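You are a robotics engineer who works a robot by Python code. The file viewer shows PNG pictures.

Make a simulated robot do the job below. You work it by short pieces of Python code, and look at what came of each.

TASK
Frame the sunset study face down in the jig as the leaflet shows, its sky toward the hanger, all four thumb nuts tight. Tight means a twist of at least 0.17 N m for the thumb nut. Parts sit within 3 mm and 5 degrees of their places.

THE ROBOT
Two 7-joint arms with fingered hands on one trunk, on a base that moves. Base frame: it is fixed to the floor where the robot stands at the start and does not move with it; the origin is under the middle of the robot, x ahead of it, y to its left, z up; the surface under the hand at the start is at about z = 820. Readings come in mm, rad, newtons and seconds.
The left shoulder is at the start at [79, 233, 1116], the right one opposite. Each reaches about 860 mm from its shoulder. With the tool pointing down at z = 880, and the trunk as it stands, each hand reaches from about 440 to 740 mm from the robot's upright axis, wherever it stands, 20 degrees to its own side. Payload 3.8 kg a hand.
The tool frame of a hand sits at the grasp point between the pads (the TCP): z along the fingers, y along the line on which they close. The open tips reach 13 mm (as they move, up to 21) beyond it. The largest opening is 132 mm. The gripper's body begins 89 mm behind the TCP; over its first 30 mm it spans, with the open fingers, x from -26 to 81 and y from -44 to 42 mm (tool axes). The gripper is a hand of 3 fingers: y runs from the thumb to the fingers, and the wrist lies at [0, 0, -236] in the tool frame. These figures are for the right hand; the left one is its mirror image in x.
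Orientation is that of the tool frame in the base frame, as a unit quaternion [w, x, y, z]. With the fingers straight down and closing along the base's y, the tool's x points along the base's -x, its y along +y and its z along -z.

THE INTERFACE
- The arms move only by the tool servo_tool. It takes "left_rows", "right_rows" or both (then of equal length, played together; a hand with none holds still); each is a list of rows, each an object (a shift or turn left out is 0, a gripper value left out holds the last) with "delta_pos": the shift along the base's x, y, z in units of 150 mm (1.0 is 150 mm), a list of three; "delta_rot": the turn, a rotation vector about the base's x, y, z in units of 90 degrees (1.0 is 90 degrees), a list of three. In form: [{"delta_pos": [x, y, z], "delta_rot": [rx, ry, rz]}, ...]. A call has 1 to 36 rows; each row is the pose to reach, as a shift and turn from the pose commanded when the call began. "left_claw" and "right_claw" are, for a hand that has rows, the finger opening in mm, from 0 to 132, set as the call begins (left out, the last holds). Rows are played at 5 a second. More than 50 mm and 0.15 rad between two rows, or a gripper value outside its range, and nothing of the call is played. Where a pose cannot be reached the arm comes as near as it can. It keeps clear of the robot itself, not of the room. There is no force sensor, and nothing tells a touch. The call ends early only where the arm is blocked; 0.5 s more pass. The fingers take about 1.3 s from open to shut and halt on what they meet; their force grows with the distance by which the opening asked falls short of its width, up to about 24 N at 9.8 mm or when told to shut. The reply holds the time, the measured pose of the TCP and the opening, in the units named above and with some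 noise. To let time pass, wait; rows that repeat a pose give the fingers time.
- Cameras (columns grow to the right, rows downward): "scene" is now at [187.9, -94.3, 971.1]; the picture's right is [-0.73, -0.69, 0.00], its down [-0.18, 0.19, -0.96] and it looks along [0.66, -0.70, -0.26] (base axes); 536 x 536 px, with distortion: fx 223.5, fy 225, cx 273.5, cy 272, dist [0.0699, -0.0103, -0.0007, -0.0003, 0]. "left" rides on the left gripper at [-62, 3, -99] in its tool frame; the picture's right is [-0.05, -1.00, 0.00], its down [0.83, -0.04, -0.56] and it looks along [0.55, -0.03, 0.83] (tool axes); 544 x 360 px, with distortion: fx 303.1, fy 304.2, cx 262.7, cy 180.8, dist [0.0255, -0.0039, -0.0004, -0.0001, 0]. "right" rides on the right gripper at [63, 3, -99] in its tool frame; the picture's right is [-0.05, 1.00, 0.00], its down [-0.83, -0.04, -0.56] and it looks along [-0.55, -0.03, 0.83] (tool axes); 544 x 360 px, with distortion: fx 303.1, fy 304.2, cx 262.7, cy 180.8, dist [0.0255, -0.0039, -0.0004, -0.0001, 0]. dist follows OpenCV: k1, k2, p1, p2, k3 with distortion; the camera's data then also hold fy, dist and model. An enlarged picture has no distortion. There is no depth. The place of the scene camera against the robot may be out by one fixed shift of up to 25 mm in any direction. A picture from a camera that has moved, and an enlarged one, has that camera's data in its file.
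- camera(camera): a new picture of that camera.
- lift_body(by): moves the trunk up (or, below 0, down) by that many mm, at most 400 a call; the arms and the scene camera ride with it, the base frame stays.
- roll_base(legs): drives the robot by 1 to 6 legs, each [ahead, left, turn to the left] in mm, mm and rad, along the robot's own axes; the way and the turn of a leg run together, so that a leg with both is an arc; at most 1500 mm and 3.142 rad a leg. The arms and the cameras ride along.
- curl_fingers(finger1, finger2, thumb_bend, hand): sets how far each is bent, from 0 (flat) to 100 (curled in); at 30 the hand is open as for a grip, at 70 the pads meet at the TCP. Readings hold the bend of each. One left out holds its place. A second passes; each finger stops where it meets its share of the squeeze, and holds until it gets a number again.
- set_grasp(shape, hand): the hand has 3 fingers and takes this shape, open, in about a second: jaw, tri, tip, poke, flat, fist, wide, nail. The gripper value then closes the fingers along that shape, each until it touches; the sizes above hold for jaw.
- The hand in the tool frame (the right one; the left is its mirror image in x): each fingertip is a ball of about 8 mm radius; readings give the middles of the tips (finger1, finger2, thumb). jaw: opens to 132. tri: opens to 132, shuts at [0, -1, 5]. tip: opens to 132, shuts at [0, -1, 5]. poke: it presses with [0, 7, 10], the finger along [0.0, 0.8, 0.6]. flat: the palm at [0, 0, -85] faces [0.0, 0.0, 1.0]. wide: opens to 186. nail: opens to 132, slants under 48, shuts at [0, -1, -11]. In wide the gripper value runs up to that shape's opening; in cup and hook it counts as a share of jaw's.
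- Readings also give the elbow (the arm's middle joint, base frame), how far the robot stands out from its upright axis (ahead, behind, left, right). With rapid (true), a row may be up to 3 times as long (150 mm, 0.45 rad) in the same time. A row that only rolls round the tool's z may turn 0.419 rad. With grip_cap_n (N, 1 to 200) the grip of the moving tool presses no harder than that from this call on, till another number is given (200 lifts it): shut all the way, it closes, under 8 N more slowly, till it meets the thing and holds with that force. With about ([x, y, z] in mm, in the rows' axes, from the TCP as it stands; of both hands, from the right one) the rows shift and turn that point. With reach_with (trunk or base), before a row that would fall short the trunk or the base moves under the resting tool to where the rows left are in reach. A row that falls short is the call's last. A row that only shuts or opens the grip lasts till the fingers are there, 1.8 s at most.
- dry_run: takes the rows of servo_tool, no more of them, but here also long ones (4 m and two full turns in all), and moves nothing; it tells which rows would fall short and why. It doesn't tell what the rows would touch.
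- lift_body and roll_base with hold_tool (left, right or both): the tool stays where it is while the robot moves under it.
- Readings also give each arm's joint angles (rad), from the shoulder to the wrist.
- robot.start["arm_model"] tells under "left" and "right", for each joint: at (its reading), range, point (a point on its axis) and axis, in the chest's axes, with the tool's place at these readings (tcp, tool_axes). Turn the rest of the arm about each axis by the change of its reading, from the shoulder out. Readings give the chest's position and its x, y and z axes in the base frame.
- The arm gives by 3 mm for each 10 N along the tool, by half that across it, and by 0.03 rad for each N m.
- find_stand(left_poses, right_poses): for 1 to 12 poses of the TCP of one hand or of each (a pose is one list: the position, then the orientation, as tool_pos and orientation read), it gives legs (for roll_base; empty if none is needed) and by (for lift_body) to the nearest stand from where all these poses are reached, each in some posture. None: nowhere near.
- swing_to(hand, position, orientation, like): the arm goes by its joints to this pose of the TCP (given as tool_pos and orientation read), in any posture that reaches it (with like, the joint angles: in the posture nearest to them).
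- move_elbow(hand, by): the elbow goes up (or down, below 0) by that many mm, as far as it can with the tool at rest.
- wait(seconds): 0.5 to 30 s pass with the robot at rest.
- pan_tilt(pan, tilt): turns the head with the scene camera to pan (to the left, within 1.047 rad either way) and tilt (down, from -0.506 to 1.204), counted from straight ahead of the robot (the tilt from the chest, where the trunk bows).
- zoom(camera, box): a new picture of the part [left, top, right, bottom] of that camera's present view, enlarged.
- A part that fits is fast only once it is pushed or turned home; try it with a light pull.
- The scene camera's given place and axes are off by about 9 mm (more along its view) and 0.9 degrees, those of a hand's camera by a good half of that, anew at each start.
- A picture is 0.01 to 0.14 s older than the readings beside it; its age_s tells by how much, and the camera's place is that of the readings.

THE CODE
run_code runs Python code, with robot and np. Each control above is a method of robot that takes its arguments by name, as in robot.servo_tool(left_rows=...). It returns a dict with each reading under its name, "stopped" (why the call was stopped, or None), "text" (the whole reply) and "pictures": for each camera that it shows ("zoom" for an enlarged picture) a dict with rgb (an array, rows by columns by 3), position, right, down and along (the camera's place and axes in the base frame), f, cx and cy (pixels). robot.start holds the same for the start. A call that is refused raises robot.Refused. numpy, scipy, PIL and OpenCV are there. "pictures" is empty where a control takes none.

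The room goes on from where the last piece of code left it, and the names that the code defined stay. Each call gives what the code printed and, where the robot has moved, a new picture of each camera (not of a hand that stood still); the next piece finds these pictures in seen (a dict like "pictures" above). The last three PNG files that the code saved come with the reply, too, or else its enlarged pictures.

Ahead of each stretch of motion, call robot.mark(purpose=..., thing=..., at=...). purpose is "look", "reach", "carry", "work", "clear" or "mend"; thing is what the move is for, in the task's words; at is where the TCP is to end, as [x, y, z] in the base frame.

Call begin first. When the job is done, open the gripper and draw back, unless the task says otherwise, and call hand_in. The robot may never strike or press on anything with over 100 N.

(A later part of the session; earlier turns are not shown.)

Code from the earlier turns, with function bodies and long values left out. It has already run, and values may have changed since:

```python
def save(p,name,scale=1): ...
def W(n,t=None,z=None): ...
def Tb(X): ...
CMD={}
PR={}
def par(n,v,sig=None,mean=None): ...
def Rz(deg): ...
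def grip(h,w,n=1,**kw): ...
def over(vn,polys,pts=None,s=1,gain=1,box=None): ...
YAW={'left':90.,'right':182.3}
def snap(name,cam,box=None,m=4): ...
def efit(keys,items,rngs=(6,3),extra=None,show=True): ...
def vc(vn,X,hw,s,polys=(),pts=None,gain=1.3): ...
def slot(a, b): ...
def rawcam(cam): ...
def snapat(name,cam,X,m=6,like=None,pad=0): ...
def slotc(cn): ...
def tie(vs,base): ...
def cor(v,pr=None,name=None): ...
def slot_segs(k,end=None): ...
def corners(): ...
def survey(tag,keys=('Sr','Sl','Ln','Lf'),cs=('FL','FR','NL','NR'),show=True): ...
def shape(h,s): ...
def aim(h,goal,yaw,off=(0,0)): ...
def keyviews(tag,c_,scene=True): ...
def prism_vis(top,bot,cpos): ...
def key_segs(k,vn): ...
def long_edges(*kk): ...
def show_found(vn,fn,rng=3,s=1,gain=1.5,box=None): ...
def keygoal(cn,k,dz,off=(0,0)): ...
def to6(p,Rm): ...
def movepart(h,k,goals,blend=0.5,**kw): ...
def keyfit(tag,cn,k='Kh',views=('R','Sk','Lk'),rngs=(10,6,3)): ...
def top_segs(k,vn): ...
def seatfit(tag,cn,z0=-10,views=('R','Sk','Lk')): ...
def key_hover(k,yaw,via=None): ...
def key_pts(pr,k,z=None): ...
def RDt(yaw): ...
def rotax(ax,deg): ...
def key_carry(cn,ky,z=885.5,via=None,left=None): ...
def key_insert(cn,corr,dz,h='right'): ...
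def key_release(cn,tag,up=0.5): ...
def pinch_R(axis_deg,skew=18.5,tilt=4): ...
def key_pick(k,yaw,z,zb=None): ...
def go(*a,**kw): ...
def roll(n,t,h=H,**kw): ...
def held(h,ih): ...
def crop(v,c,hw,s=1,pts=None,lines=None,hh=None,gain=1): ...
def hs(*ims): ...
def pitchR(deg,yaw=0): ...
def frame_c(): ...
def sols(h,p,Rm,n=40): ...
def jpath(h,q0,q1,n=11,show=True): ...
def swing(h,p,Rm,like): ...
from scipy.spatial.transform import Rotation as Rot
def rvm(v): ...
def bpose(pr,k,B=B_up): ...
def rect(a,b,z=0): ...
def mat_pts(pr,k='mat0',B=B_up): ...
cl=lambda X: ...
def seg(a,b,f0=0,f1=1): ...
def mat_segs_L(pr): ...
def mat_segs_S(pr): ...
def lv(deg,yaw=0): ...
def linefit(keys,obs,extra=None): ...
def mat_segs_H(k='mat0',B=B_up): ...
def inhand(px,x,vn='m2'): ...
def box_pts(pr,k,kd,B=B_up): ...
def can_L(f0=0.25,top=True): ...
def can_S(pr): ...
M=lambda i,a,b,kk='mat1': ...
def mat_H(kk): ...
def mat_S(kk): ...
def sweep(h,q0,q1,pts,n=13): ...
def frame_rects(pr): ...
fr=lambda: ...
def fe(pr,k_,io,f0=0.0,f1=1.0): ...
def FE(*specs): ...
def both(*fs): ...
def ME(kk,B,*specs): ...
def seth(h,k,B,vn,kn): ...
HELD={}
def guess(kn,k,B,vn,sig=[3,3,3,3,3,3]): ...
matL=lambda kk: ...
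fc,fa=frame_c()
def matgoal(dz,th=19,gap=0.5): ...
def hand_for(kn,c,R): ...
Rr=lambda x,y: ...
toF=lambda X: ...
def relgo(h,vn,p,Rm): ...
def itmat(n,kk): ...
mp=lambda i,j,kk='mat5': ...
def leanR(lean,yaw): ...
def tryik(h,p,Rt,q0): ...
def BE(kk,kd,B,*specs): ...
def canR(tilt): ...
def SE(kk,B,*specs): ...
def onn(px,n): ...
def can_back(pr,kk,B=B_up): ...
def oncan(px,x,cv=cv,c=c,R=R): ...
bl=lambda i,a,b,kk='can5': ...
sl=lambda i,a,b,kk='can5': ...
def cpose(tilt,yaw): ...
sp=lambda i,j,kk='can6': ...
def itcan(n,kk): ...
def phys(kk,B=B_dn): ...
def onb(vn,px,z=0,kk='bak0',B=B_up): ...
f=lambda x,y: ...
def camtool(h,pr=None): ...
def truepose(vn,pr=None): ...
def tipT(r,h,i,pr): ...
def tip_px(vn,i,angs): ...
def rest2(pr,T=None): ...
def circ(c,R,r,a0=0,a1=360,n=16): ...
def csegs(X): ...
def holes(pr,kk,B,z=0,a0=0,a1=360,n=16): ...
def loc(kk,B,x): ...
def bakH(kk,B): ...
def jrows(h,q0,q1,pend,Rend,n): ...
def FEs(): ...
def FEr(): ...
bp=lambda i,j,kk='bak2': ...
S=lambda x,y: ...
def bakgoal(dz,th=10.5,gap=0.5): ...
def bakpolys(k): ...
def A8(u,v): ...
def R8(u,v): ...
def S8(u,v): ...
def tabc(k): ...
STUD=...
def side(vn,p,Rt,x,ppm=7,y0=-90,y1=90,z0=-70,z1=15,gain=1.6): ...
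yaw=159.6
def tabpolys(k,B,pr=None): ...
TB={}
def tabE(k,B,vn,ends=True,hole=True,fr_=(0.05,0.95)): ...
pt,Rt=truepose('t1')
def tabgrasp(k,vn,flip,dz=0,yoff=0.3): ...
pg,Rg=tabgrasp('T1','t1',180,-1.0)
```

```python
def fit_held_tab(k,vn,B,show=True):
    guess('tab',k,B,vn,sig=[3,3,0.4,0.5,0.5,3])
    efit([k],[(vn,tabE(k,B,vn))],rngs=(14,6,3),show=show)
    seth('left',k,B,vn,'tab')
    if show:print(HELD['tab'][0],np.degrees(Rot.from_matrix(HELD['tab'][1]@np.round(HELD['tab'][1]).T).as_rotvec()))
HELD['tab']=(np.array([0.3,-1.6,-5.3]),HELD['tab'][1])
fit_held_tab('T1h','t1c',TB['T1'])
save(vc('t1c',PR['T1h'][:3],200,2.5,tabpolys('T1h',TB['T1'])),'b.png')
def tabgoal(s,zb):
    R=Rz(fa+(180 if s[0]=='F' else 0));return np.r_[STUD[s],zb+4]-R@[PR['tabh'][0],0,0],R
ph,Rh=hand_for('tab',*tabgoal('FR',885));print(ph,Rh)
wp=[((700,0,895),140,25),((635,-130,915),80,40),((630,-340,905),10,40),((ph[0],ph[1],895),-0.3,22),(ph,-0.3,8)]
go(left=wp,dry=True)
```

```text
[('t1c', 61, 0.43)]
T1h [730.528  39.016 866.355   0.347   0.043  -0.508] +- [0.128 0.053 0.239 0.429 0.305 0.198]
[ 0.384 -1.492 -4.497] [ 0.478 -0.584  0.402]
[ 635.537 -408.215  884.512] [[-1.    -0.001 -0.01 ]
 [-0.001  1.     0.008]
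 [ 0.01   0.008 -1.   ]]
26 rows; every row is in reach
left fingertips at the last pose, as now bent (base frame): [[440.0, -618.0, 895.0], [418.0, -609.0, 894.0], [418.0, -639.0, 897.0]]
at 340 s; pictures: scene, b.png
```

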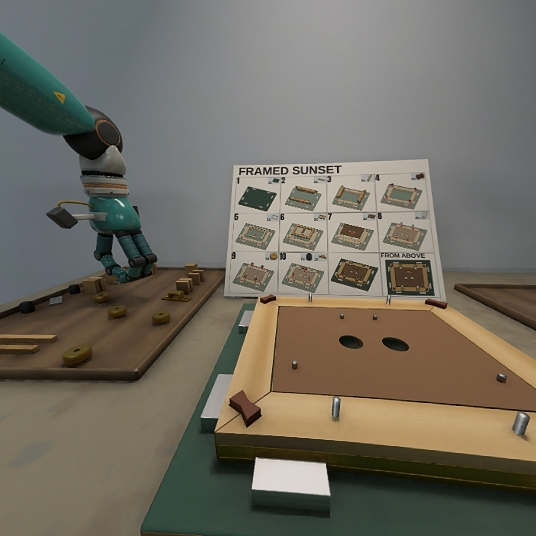

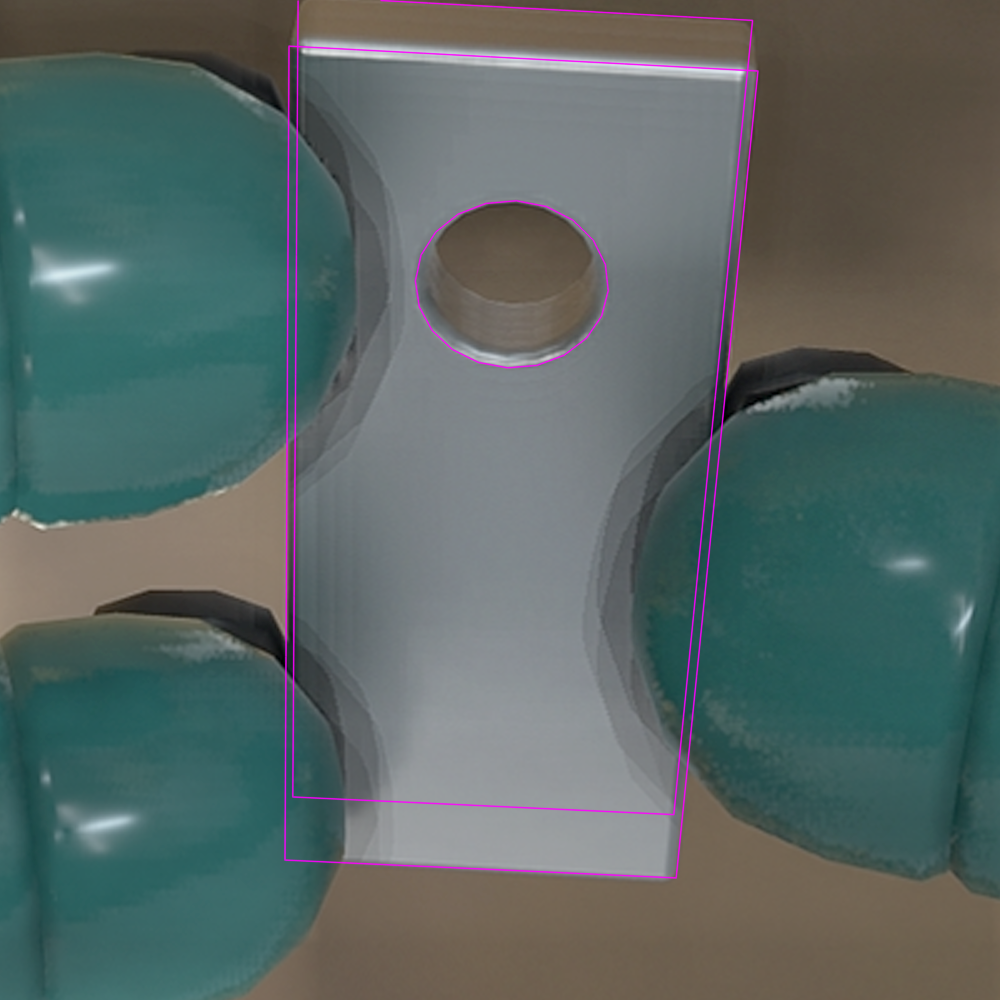

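```python
robot.mark(purpose='carry',thing='tab',at=[float(x) for x in W(ph[0],ph[1],864)])
r=go(left=wp)
def studpolys(s,pr=None):
    c=np.r_[STUD[s],863.9];I=np.eye(3)
    return [circ(c,I,2.5),circ(c+[0,0,13],I,2.5),np.array([c,c+[0,0,15]])]
def allstuds(): return sum([studpolys(s) for s in STUD],[])
snap('t2','left');snapat('t2s','scene',[np.r_[STUD['FR'],875]],m=6);PR['v_t2s']=PR['v_b6s'].copy()
snapat('t2r','right',[np.r_[STUD['FR'],875]],m=6,pad=40);PR['v_t2r']=PR['v_b6r'].copy()
guess('tab','T1h',Rz(180),'t2')
pl=fr()+allstuds()+tabpolys('T1h',Rz(180))
save(over('t2',pl,s=0.7),'a.png');save(hs(over('t2s',pl,s=1.5,gain=1.4),over('t2r',pl,s=1.3)),'b.png')
```

```text
left pos [ 634.461 -409.59   884.3  ] yaw -0.45 z-axis [  -0.2   -0.2 -100. ] err [-1.076 -1.376 -0.212] [-0.135  0.09  -0.151] grip 8.7 nail 
   tips [[-11.5, 13.0, -11.5], [12.4, 12.0, -10.9], [-0.7, -15.4, -10.7]] q [2.154, 0.12, -1.705, 0.801, -1.145, 1.36, -0.513] elbow [ 468. -167. 1170.]
t 345.1 base [ 104.818 -266.002] head -0.003 chest z 1123.3 stopped None
at 345 s; pictures: scene, left, a.png, b.png
```

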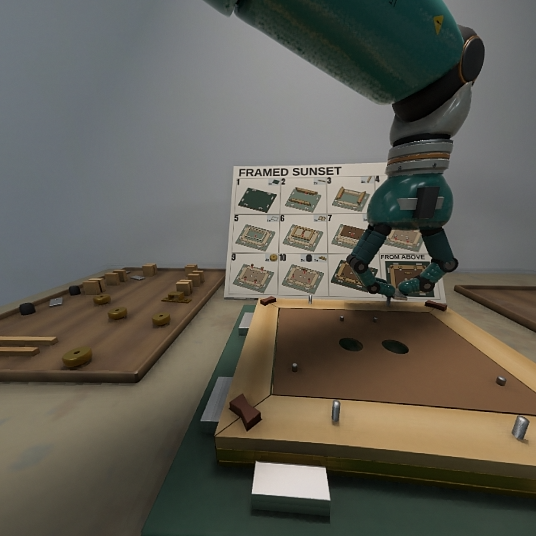

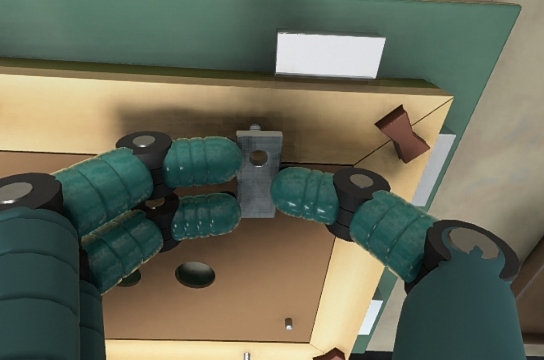

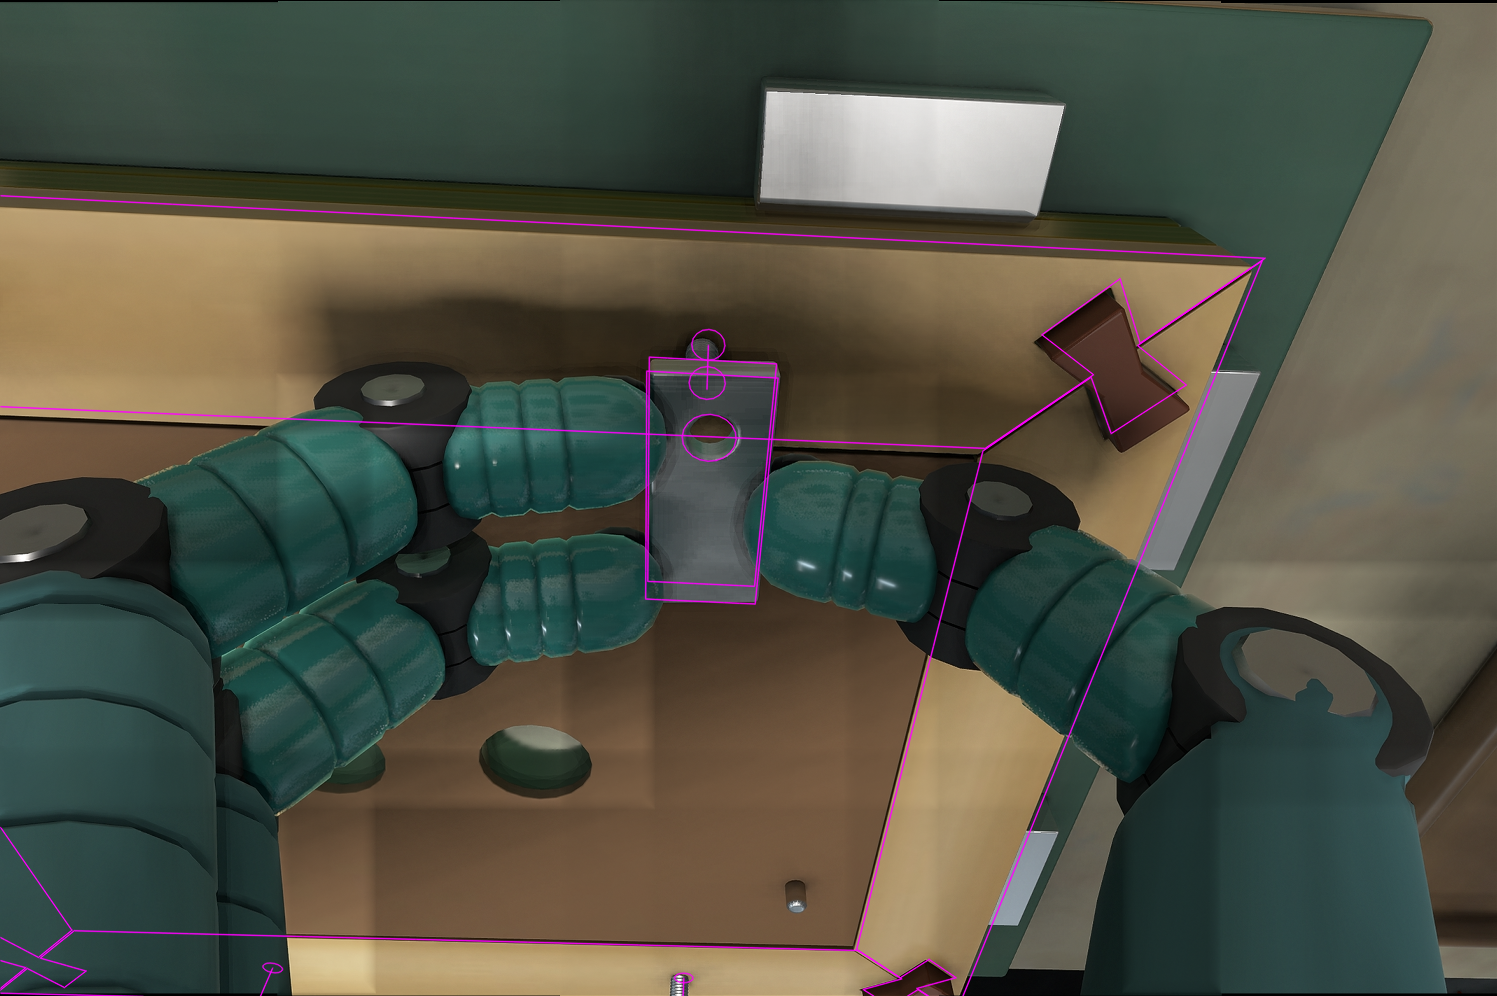

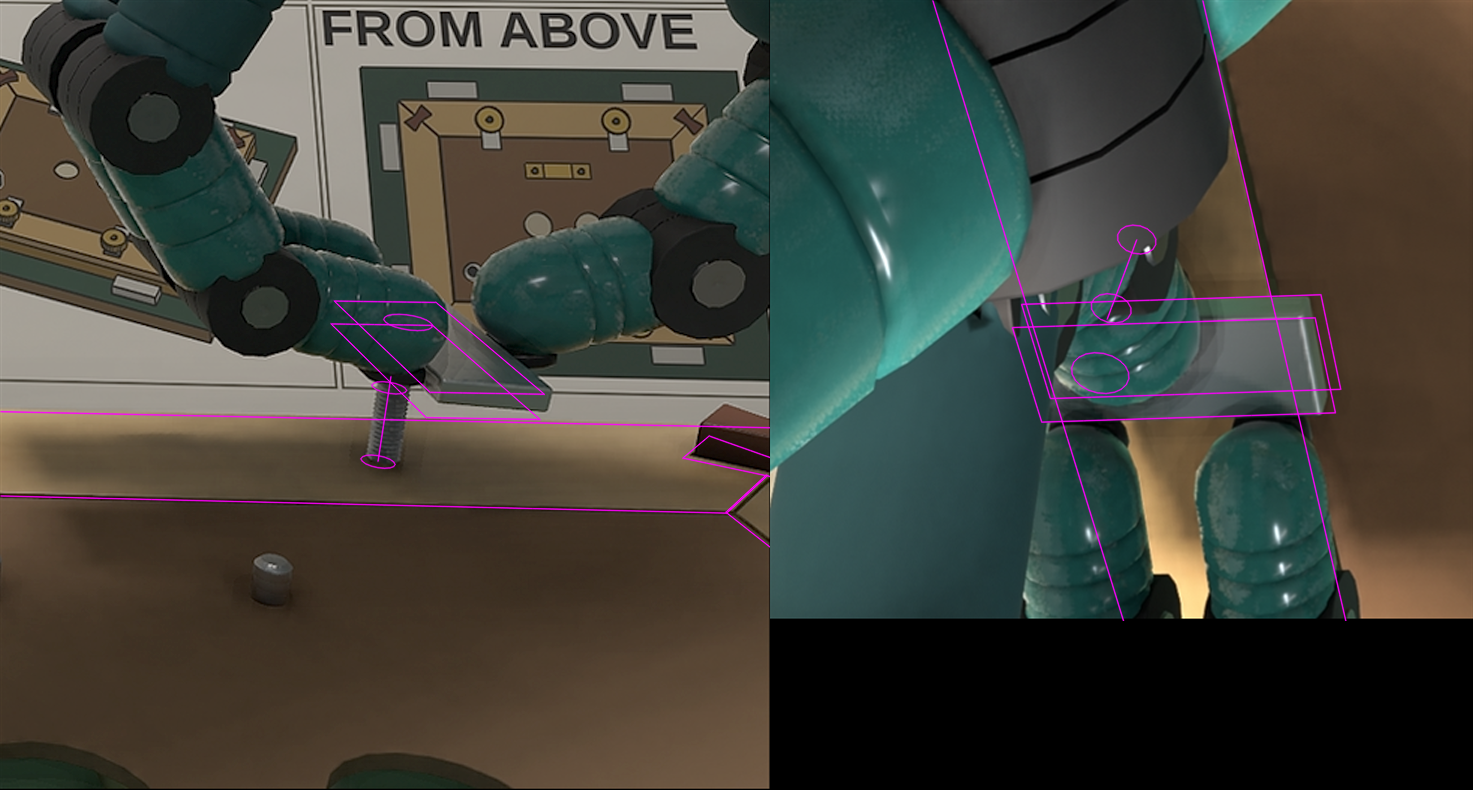

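```python
def autoFE(vn,rng=(16,8,3),specs=None,seed=None):
    specs=specs or [(r_,s_,f0,f0+0.33) for r_ in ('Ln','Lf','Sl','Sr') for s_ in 'io' for f0 in (0.0,0.33,0.66)]
    if seed is not None: PR['v_'+vn]=np.array(seed,float)
    efit(['v_'+vn],[(vn,FE(*specs))],rngs=rng);print(PR['v_'+vn])
def setcam(vn,dp):
    """seed the view correction by a shift of the camera in table axes"""
    PR['v_'+vn]=PR['v_'+vn]+np.r_[0,0,0,cor(vn)['R'].T@np.array(dp,float)]
setcam('t2',(1.5,-0.8,0))
autoFE('t2',rng=(6,4,3))
fit_held_tab('T1h','t2',Rz(180))
pl=fr()+allstuds()+tabpolys('T1h',Rz(180))
save(over('t2',pl,s=0.7),'a.png');save(vc('t2',np.r_[STUD['FR'],880],130,4,pl),'c.png');save(hs(over('t2s',pl,s=1.5,gain=1.4),over('t2r',pl,s=1.3)),'b.png')
c_,R_=bpose(PR,'T1h',Rz(180));print('hole bottom',c_+R_@[-9.3,0,-4],STUD['FR'],truepose('t2'))
```

```text
[('t2', 282, 0.24)]
[-0.001  0.002  0.002  0.282 -1.221 -1.202]
[('t2', 52, 0.42)]
T1h [ 635.034 -411.156  889.452   -0.126   -0.383    0.932] +- [0.154 0.056 0.278 0.454 0.329 0.314]
[ 0.249 -2.071 -4.725] [ 0.027 -0.482 -1.249]
hole bottom [ 644.359 -411.014  885.515] [ 644.5 -409.8] (array([ 635.286, -409.095,  884.724]), array([[-1.   ,  0.006, -0.002],
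       [ 0.006,  1.   , -0.002],
       [ 0.002, -0.002, -1.   ]]))
at 345 s; pictures: a.png, c.png, b.png
```

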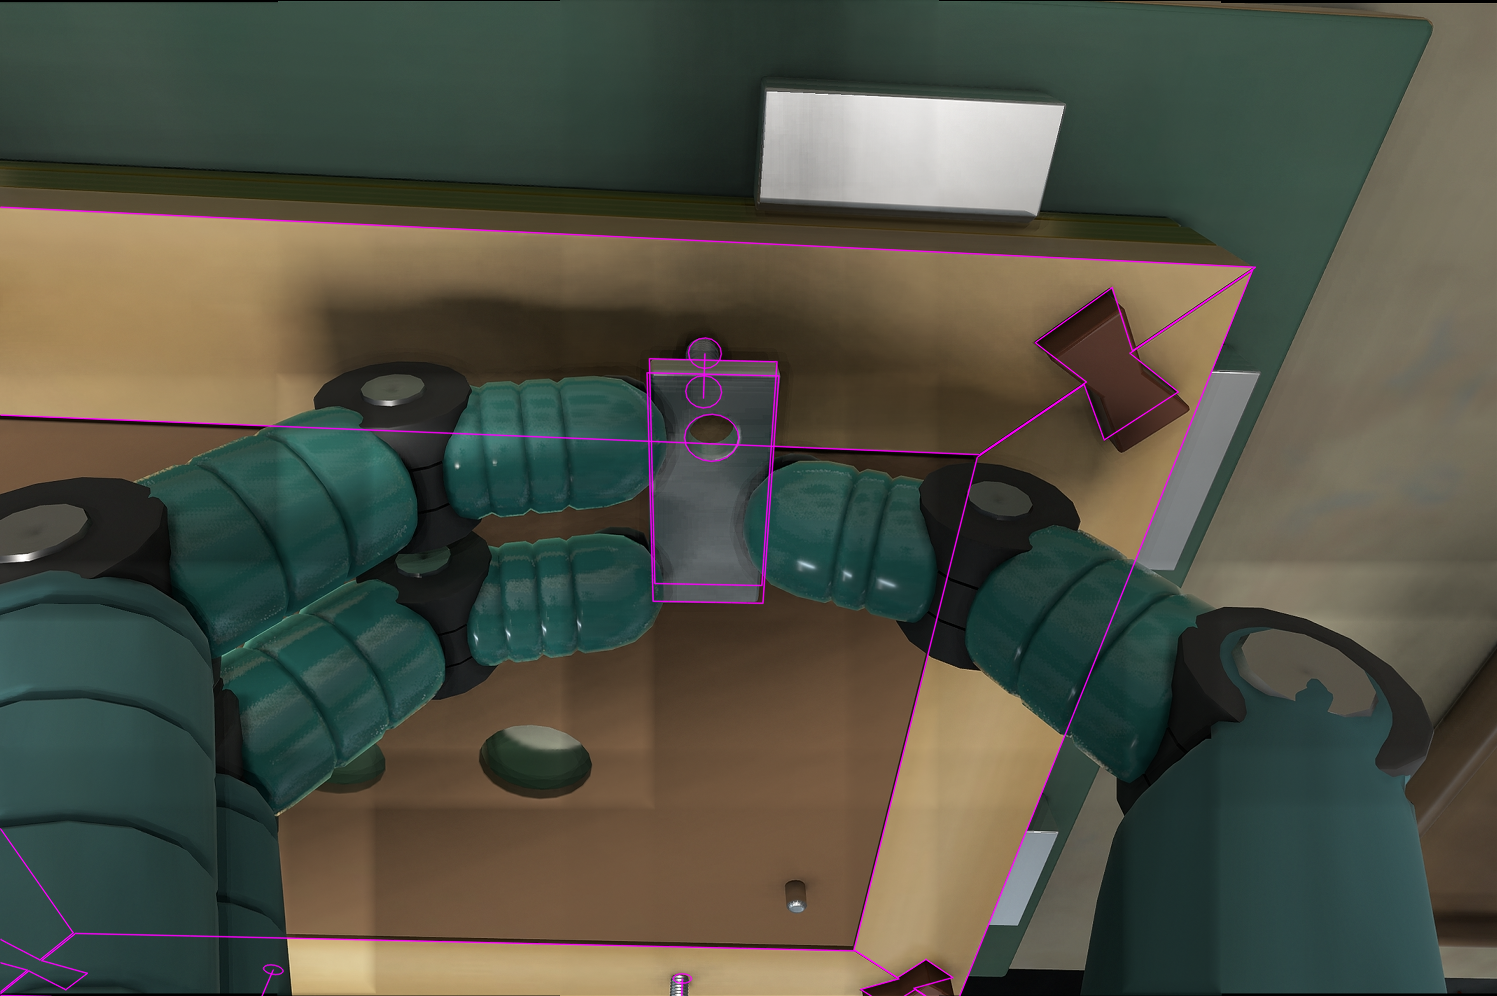

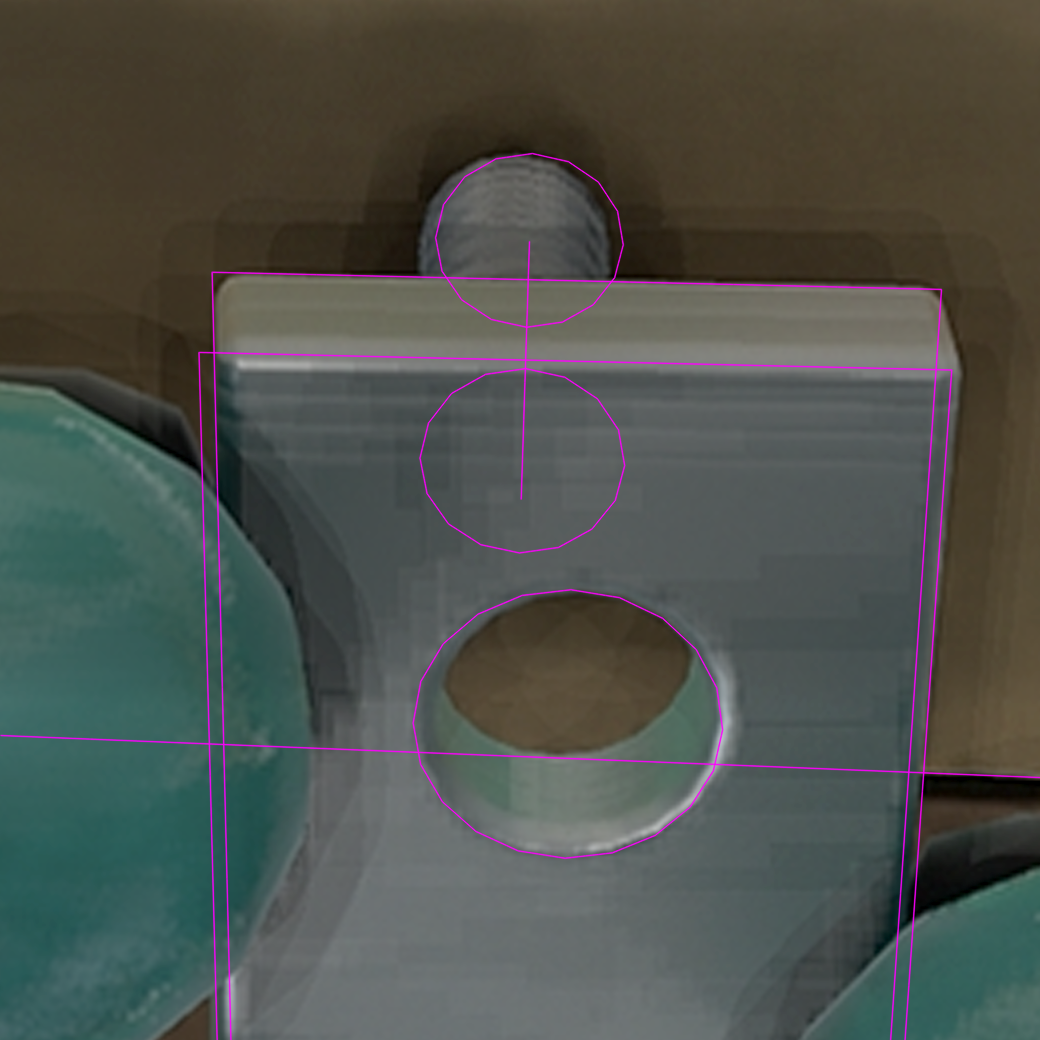

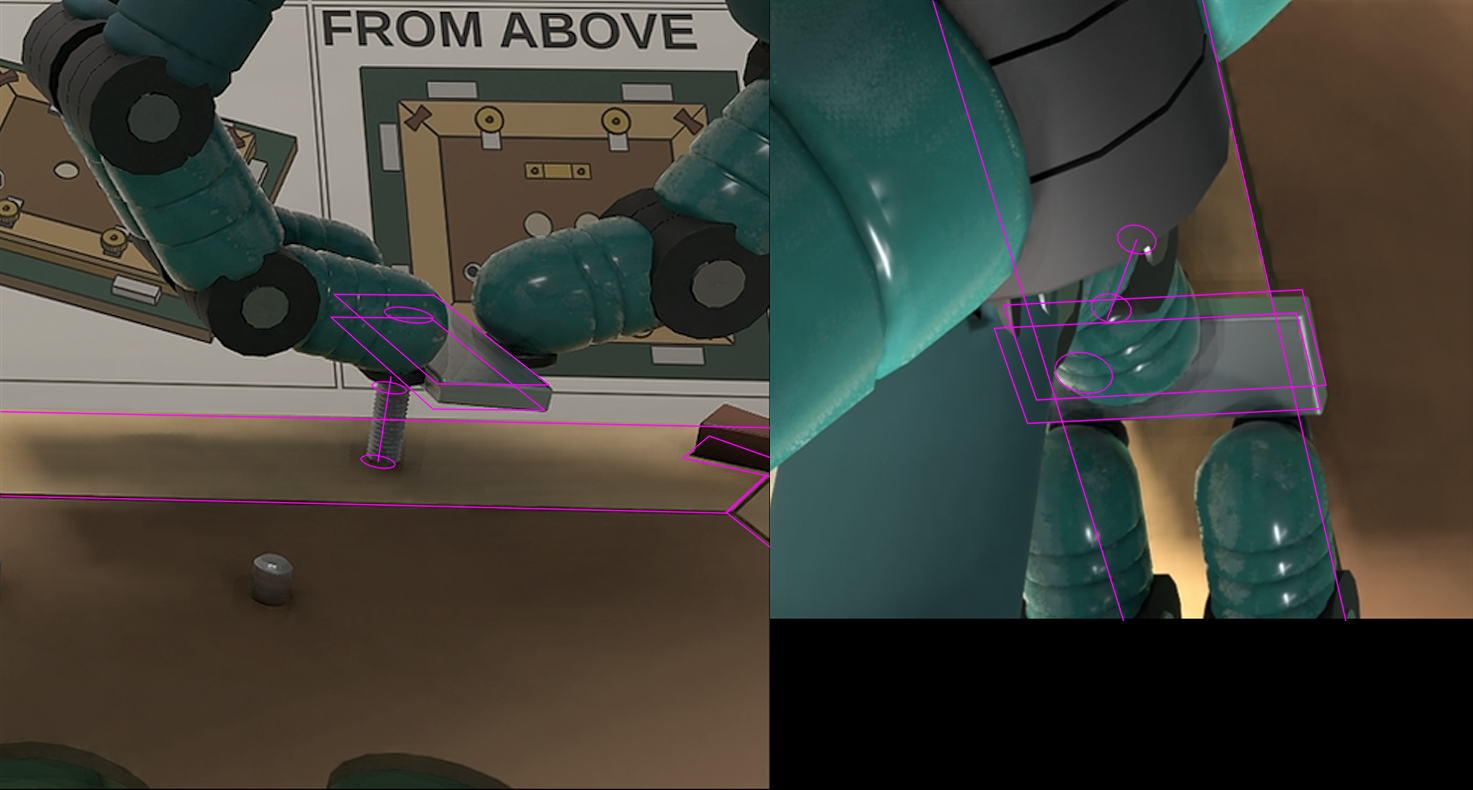

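```python
STUD['FR']=np.array([644.5,-409.5])
p0=Tb(CMD['left'][0]);d=np.array([0.1,1.6,0])
r=go(left=[(p0+d+[0,0,-4.5],None,3),(p0+d+[0,0,-10.5],None,2)])
snap('t3','left');snapat('t3s','scene',[np.r_[STUD['FR'],875]],m=6);PR['v_t3s']=PR['v_b6s'].copy()
save(hs(vc('t3',np.r_[STUD['FR'],872],200,2),over('t3s',[],s=1.4,gain=1.4)),'a.png')
```

```text
left pos [ 635.45  -407.321  875.9  ] yaw -0.34 z-axis [   0.2   -0.2 -100. ] err [-0.187 -0.706  1.888] [-0.09  -0.135 -0.039] grip 9.8 nail 
   tips [[-12.1, 13.5, -11.1], [12.5, 12.6, -10.8], [0.5, -13.6, -11.4]] q [2.142, 0.126, -1.712, 0.813, -1.155, 1.342, -0.51] elbow [ 471. -161. 1169.]
t 346.7 base [ 104.818 -266.002] head -0.003 chest z 1123.4 stopped None
at 347 s; pictures: scene, left, a.png
```

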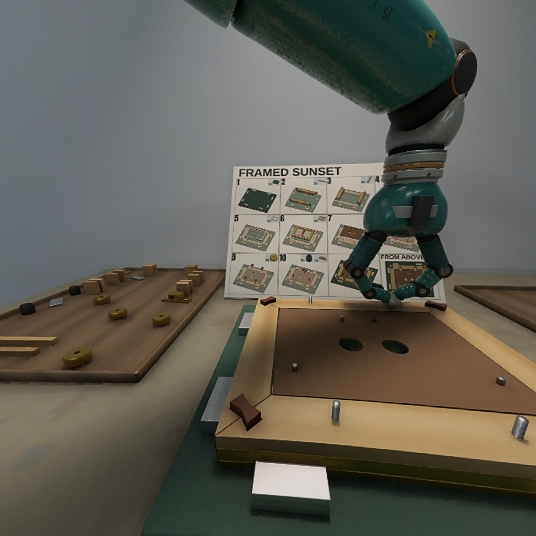

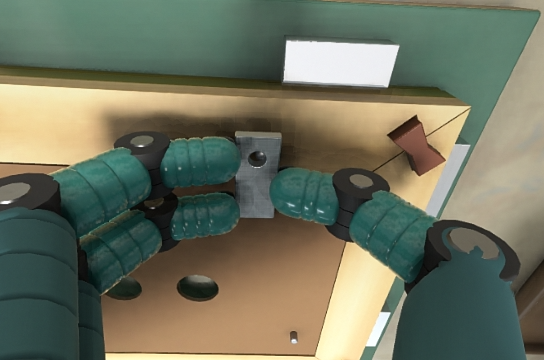

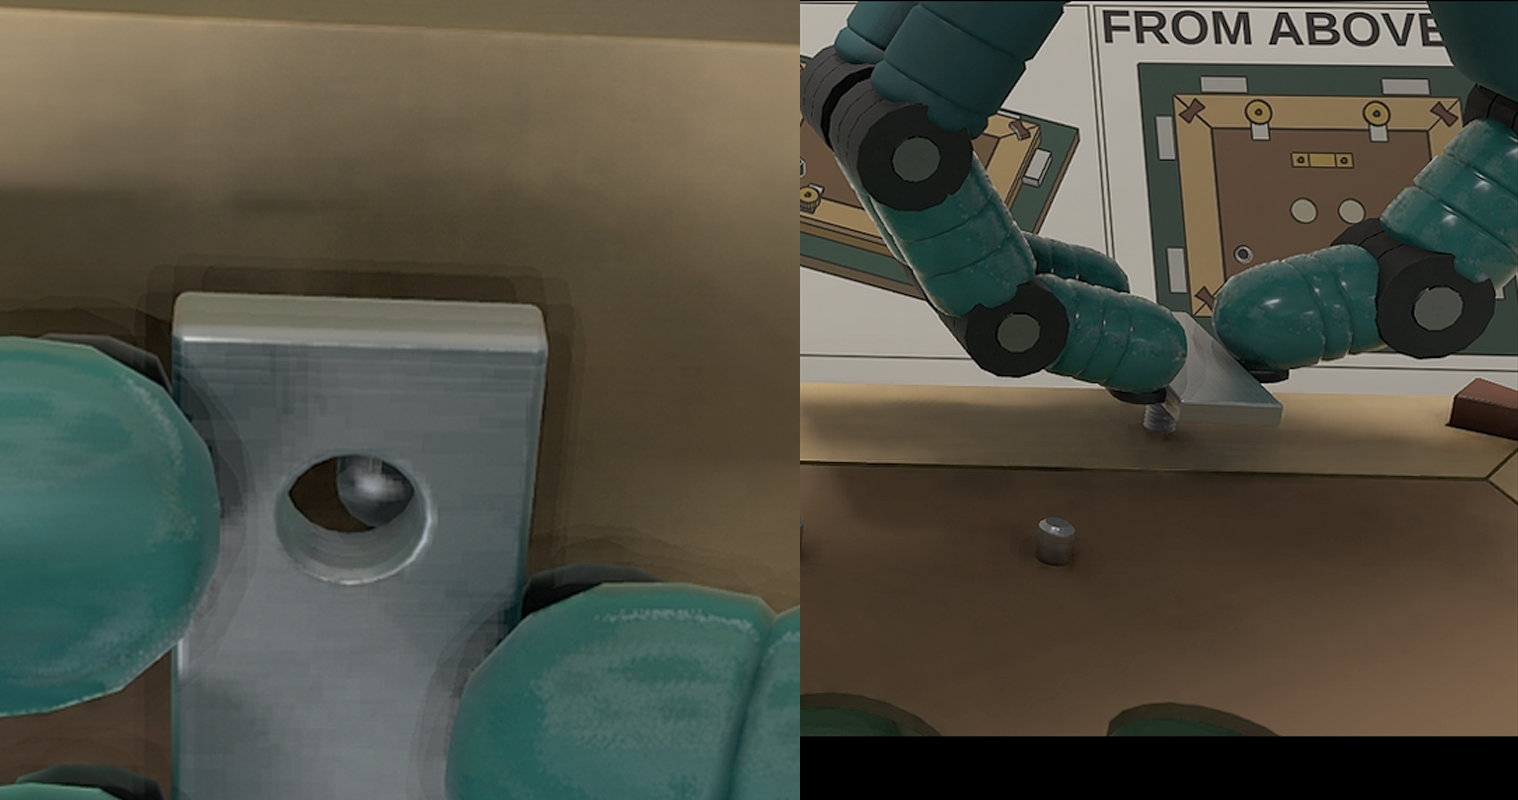

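```python
PR['v_t3']=PR['v_t2'].copy()
autoFE('t3',rng=(12,6,3))
HELD['tab']=(HELD['tab'][0]+[0,0.8,0],np.round(HELD['tab'][1]))
guess('tab','T1h',Rz(180),'t3',sig=[3,3,0.4,0.5,0.5,0.5])
efit(['T1h'],[('t3',tabE('T1h',Rz(180),'t3'))],rngs=(5,3))
pl=fr()+allstuds()+tabpolys('T1h',Rz(180))
save(over('t3',pl,s=0.7),'a.png');save(vc('t3',np.r_[STUD['FR'],878],130,4,pl),'c.png');save(over('t3s',pl,s=2,gain=1.4),'b.png')
c_,R_=bpose(PR,'T1h',Rz(180));print('hole bottom',c_+R_@[-9.3,0,-4],STUD['FR'],truepose('t3'),Tb(CMD['left'][0]))
```

```text
[('t3', 254, 0.24)]
[-0.001  0.002  0.     0.266 -1.535 -0.735]
[('t3', 51, 0.46)]
T1h [ 635.607 -407.616  881.087    0.222   -1.019   -0.534] +- [0.14  0.039 0.249 0.437 0.297 0.195]
hole bottom [ 644.977 -407.688  877.253] [ 644.5 -409.5] (array([ 636.37 , -406.21 ,  876.671]), array([[-1.   ,  0.005,  0.001],
       [ 0.005,  1.   , -0.003],
       [-0.002, -0.003, -1.   ]])) [ 635.637 -406.615  874.012]
at 347 s; pictures: a.png, c.png, b.png
```

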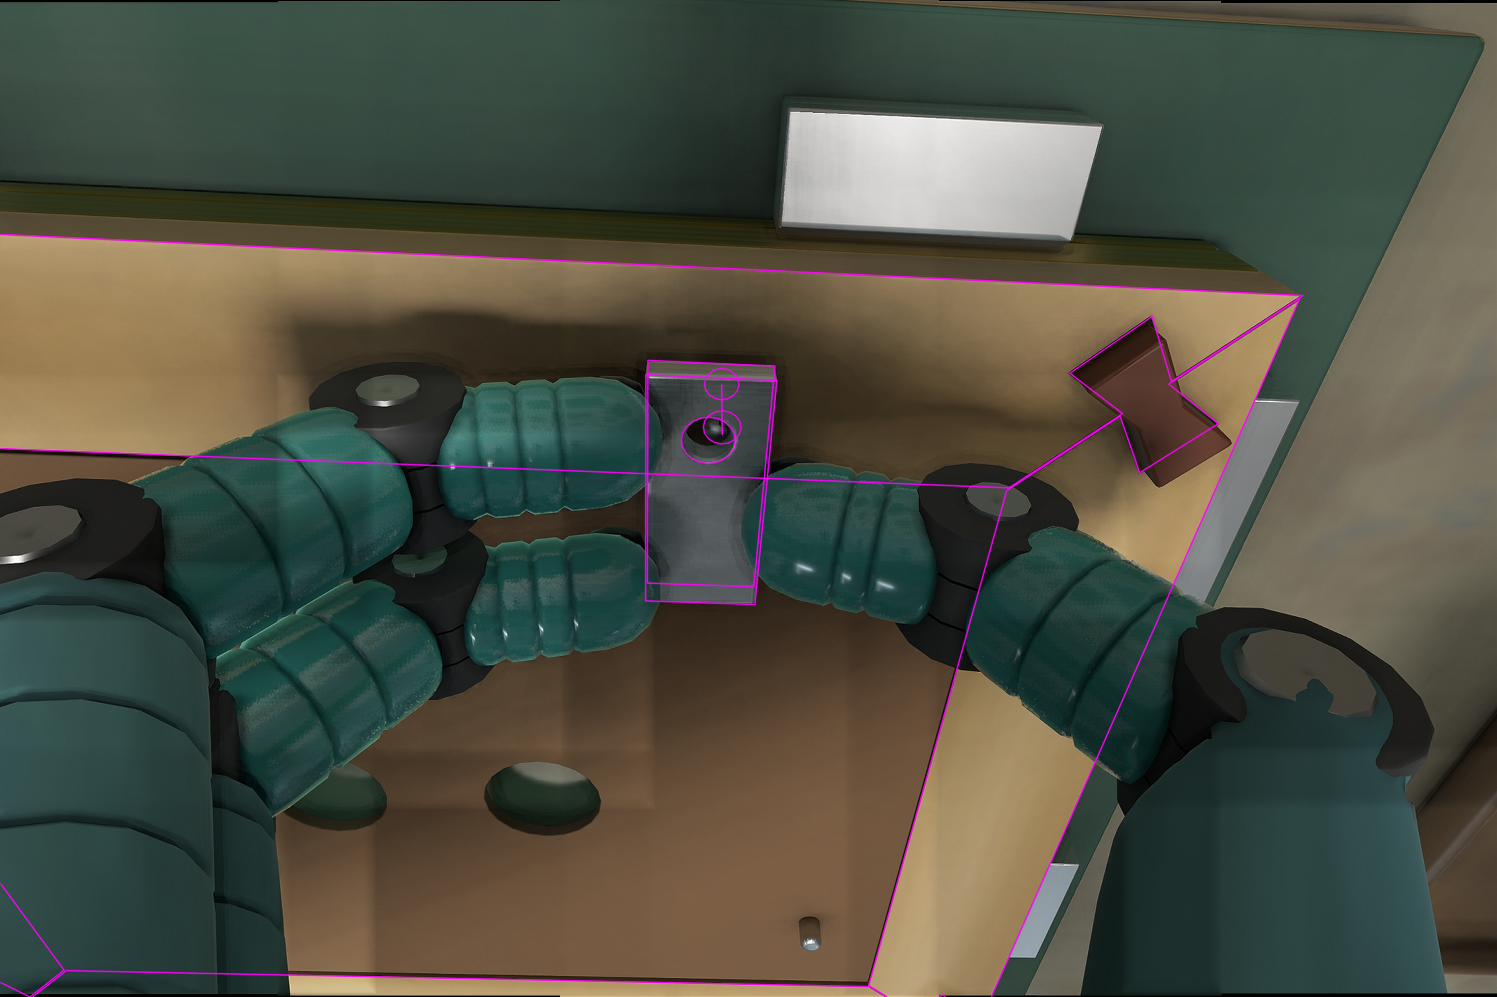

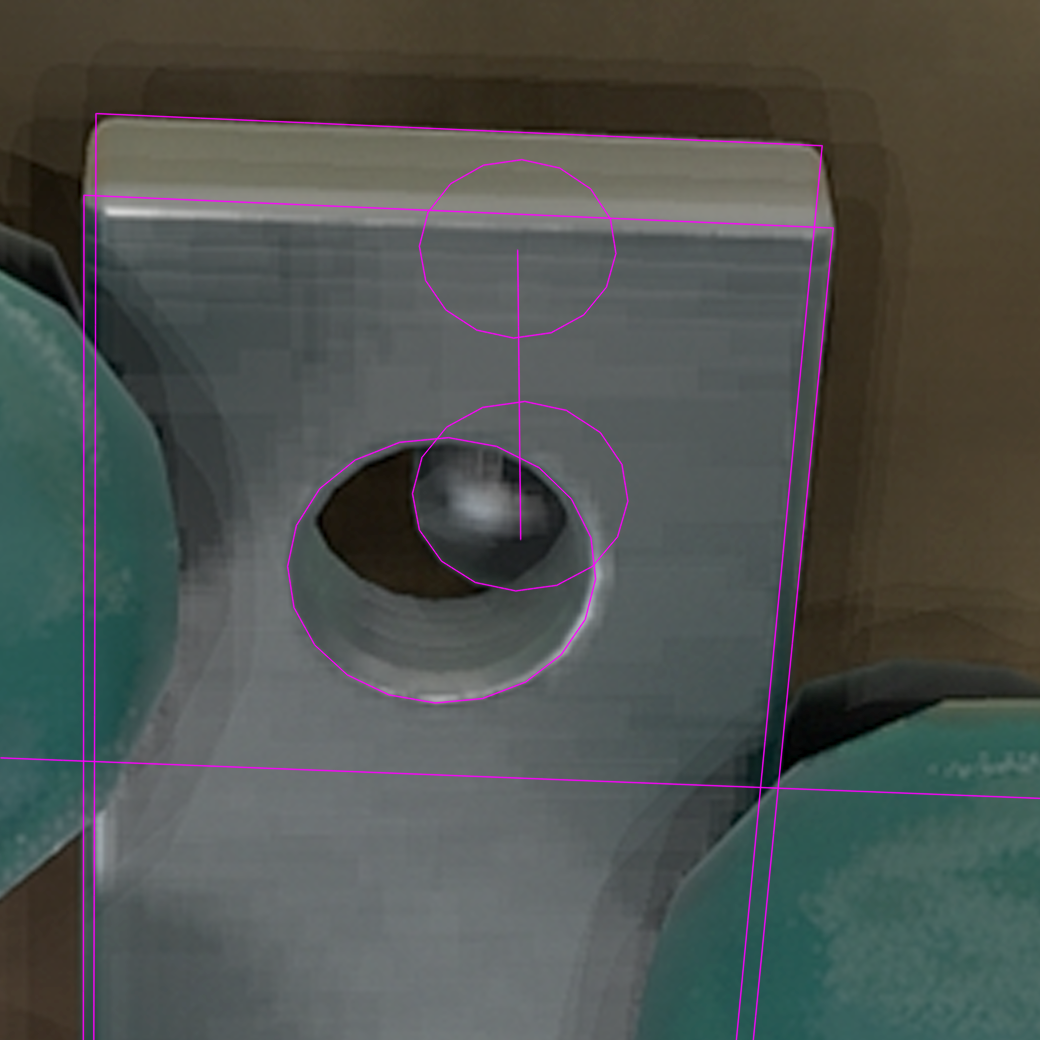

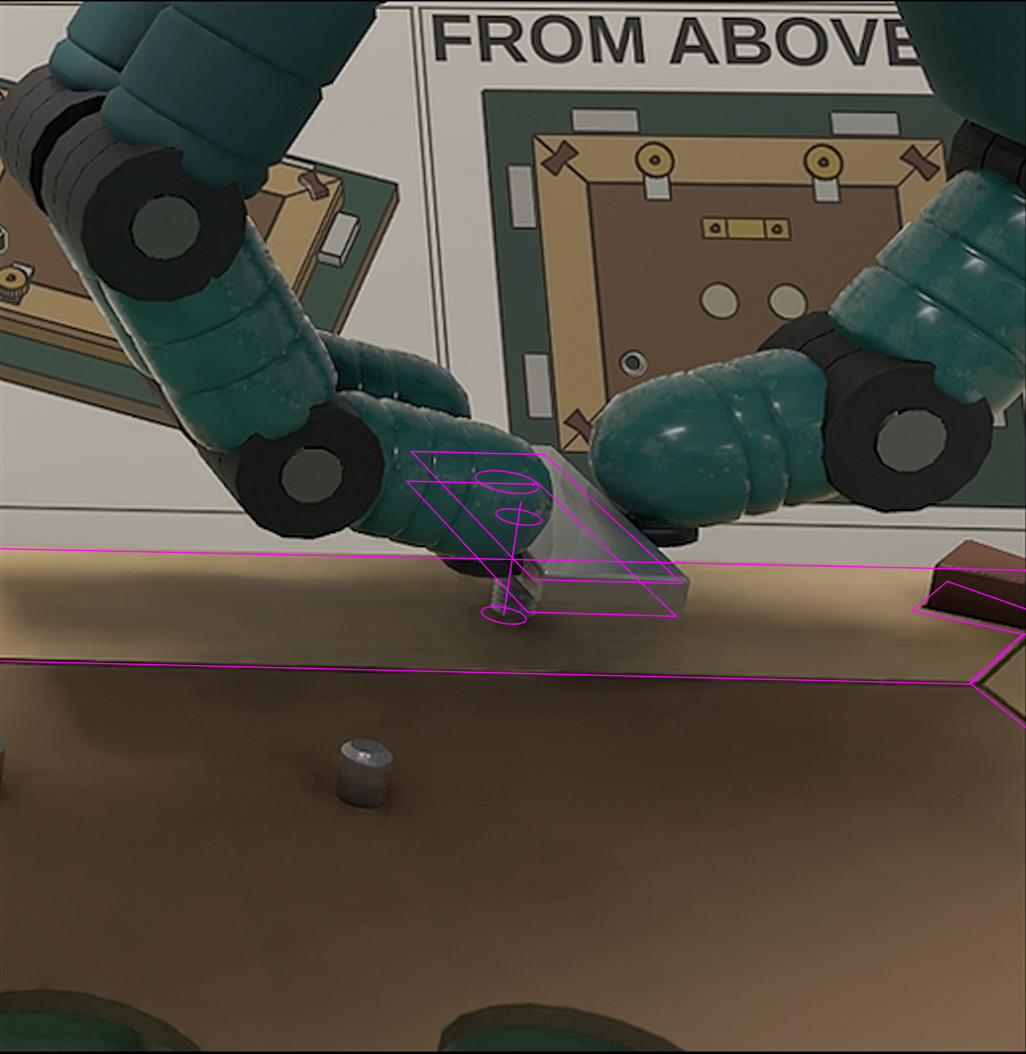

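```python
p0=Tb(CMD['left'][0])
r=go(left=[(p0+[-0.2,-0.6,1.0],None,1),(p0+[-0.5,-1.5,1.0],None,1),(p0+[-0.5,-1.5,0],None,1)])
snap('t4','left');PR['v_t4']=PR['v_t2'].copy();autoFE('t4',rng=(12,6,3))
print(truepose('t4')[0],Tb(CMD['left'][0]))
save(vc('t4',np.r_[STUD['FR'],876],160,3,allstuds()),'a.png')
```

```text
left pos [ 634.672 -409.065  873.3  ] yaw -0.34 z-axis [   0.    -0.2 -100. ] err [-0.465 -0.951 -0.712] [-0.112 -0.023 -0.039] grip 8.9 nail 
   tips [[-12.1, 12.8, -9.1], [12.5, 12.6, -10.8], [0.5, -13.6, -11.4]] q [2.138, 0.119, -1.712, 0.805, -1.155, 1.344, -0.511] elbow [ 469. -166. 1164.]
t 347.9 base [ 104.818 -266.002] head -0.003 chest z 1123.3 stopped None
[('t4', 256, 0.09)]
[ 0.     0.001  0.     0.361 -1.792 -1.398]
[ 636.235 -407.261  874.386] [ 635.137 -408.115  874.012]
at 348 s; pictures: scene, a.png
```

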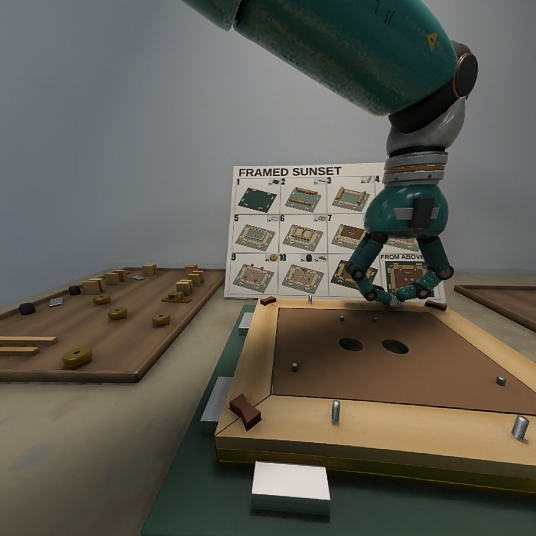

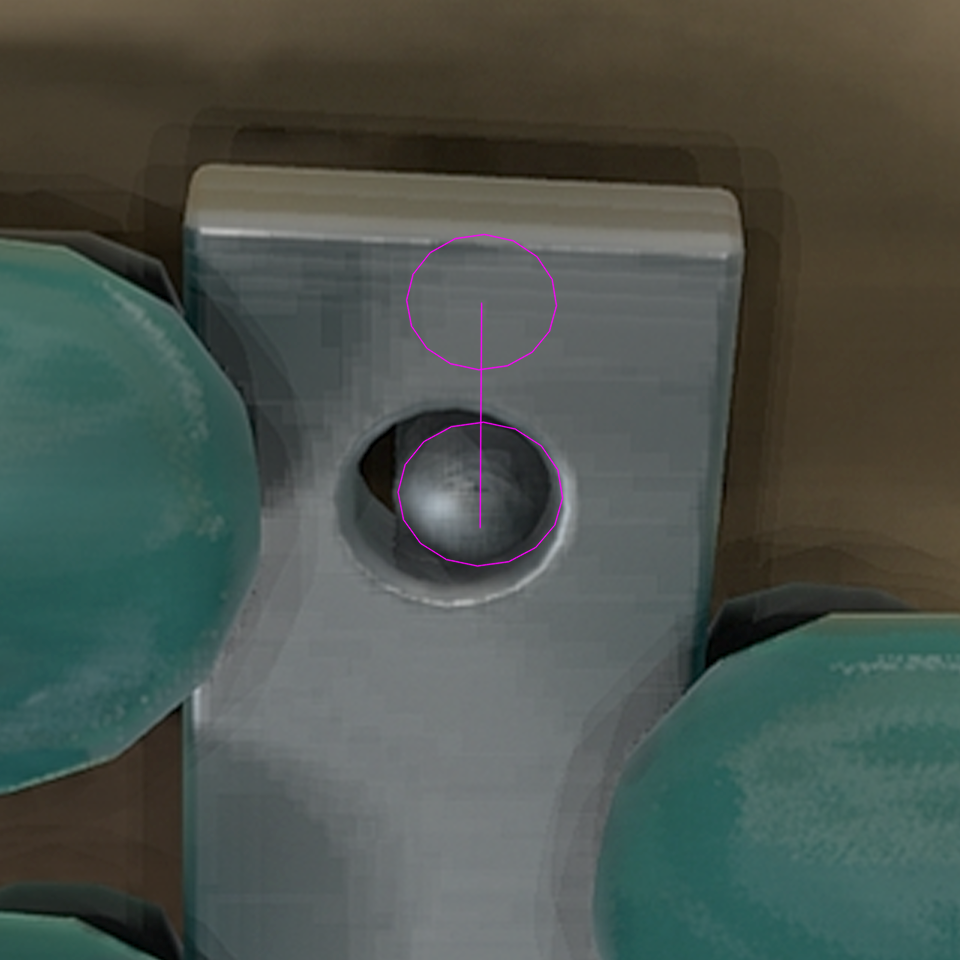

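```python
p0=Tb(CMD['left'][0])
r=go(left=[(p0+[-0.2,-0.6,-3],None,2),(np.r_[p0[:2]+[-0.2,-0.7],863.0],None,3)])
snap('t5','left');PR['v_t5']=PR['v_t4'].copy();autoFE('t5',rng=(12,6,3))
print(truepose('t5')[0],Tb(CMD['left'][0]))
pl=allstuds()+fr();c_,R_=tabgoal('FR',863.9);par('goal',np.r_[c_,0,0,0]);pl+=tabpolys('goal',R_)
save(vc('t5',np.r_[STUD['FR']-[9,0],868],240,2.4,pl),'a.png')
```

```text
left pos [ 634.696 -410.142  862.7  ] yaw -0.34 z-axis [   0.    -0.2 -100. ] err [-0.241 -1.327 -0.3  ] [-0.112 -0.023 -0.039] grip 8.5 nail 
   tips [[-12.1, 12.8, -9.1], [12.5, 12.6, -10.8], [0.5, -13.6, -11.4]] q [2.122, 0.108, -1.719, 0.799, -1.164, 1.328, -0.51] elbow [ 469. -164. 1162.]
t 349.4 base [ 104.818 -266.002] head -0.003 chest z 1123.3 stopped None
[('t5', 169, 0.16)]
[-0.     0.001 -0.     0.808 -1.501 -0.942]
[ 635.336 -408.25   863.842] [ 634.937 -408.815  863.   ]
at 349 s; pictures: scene, left, a.png
```

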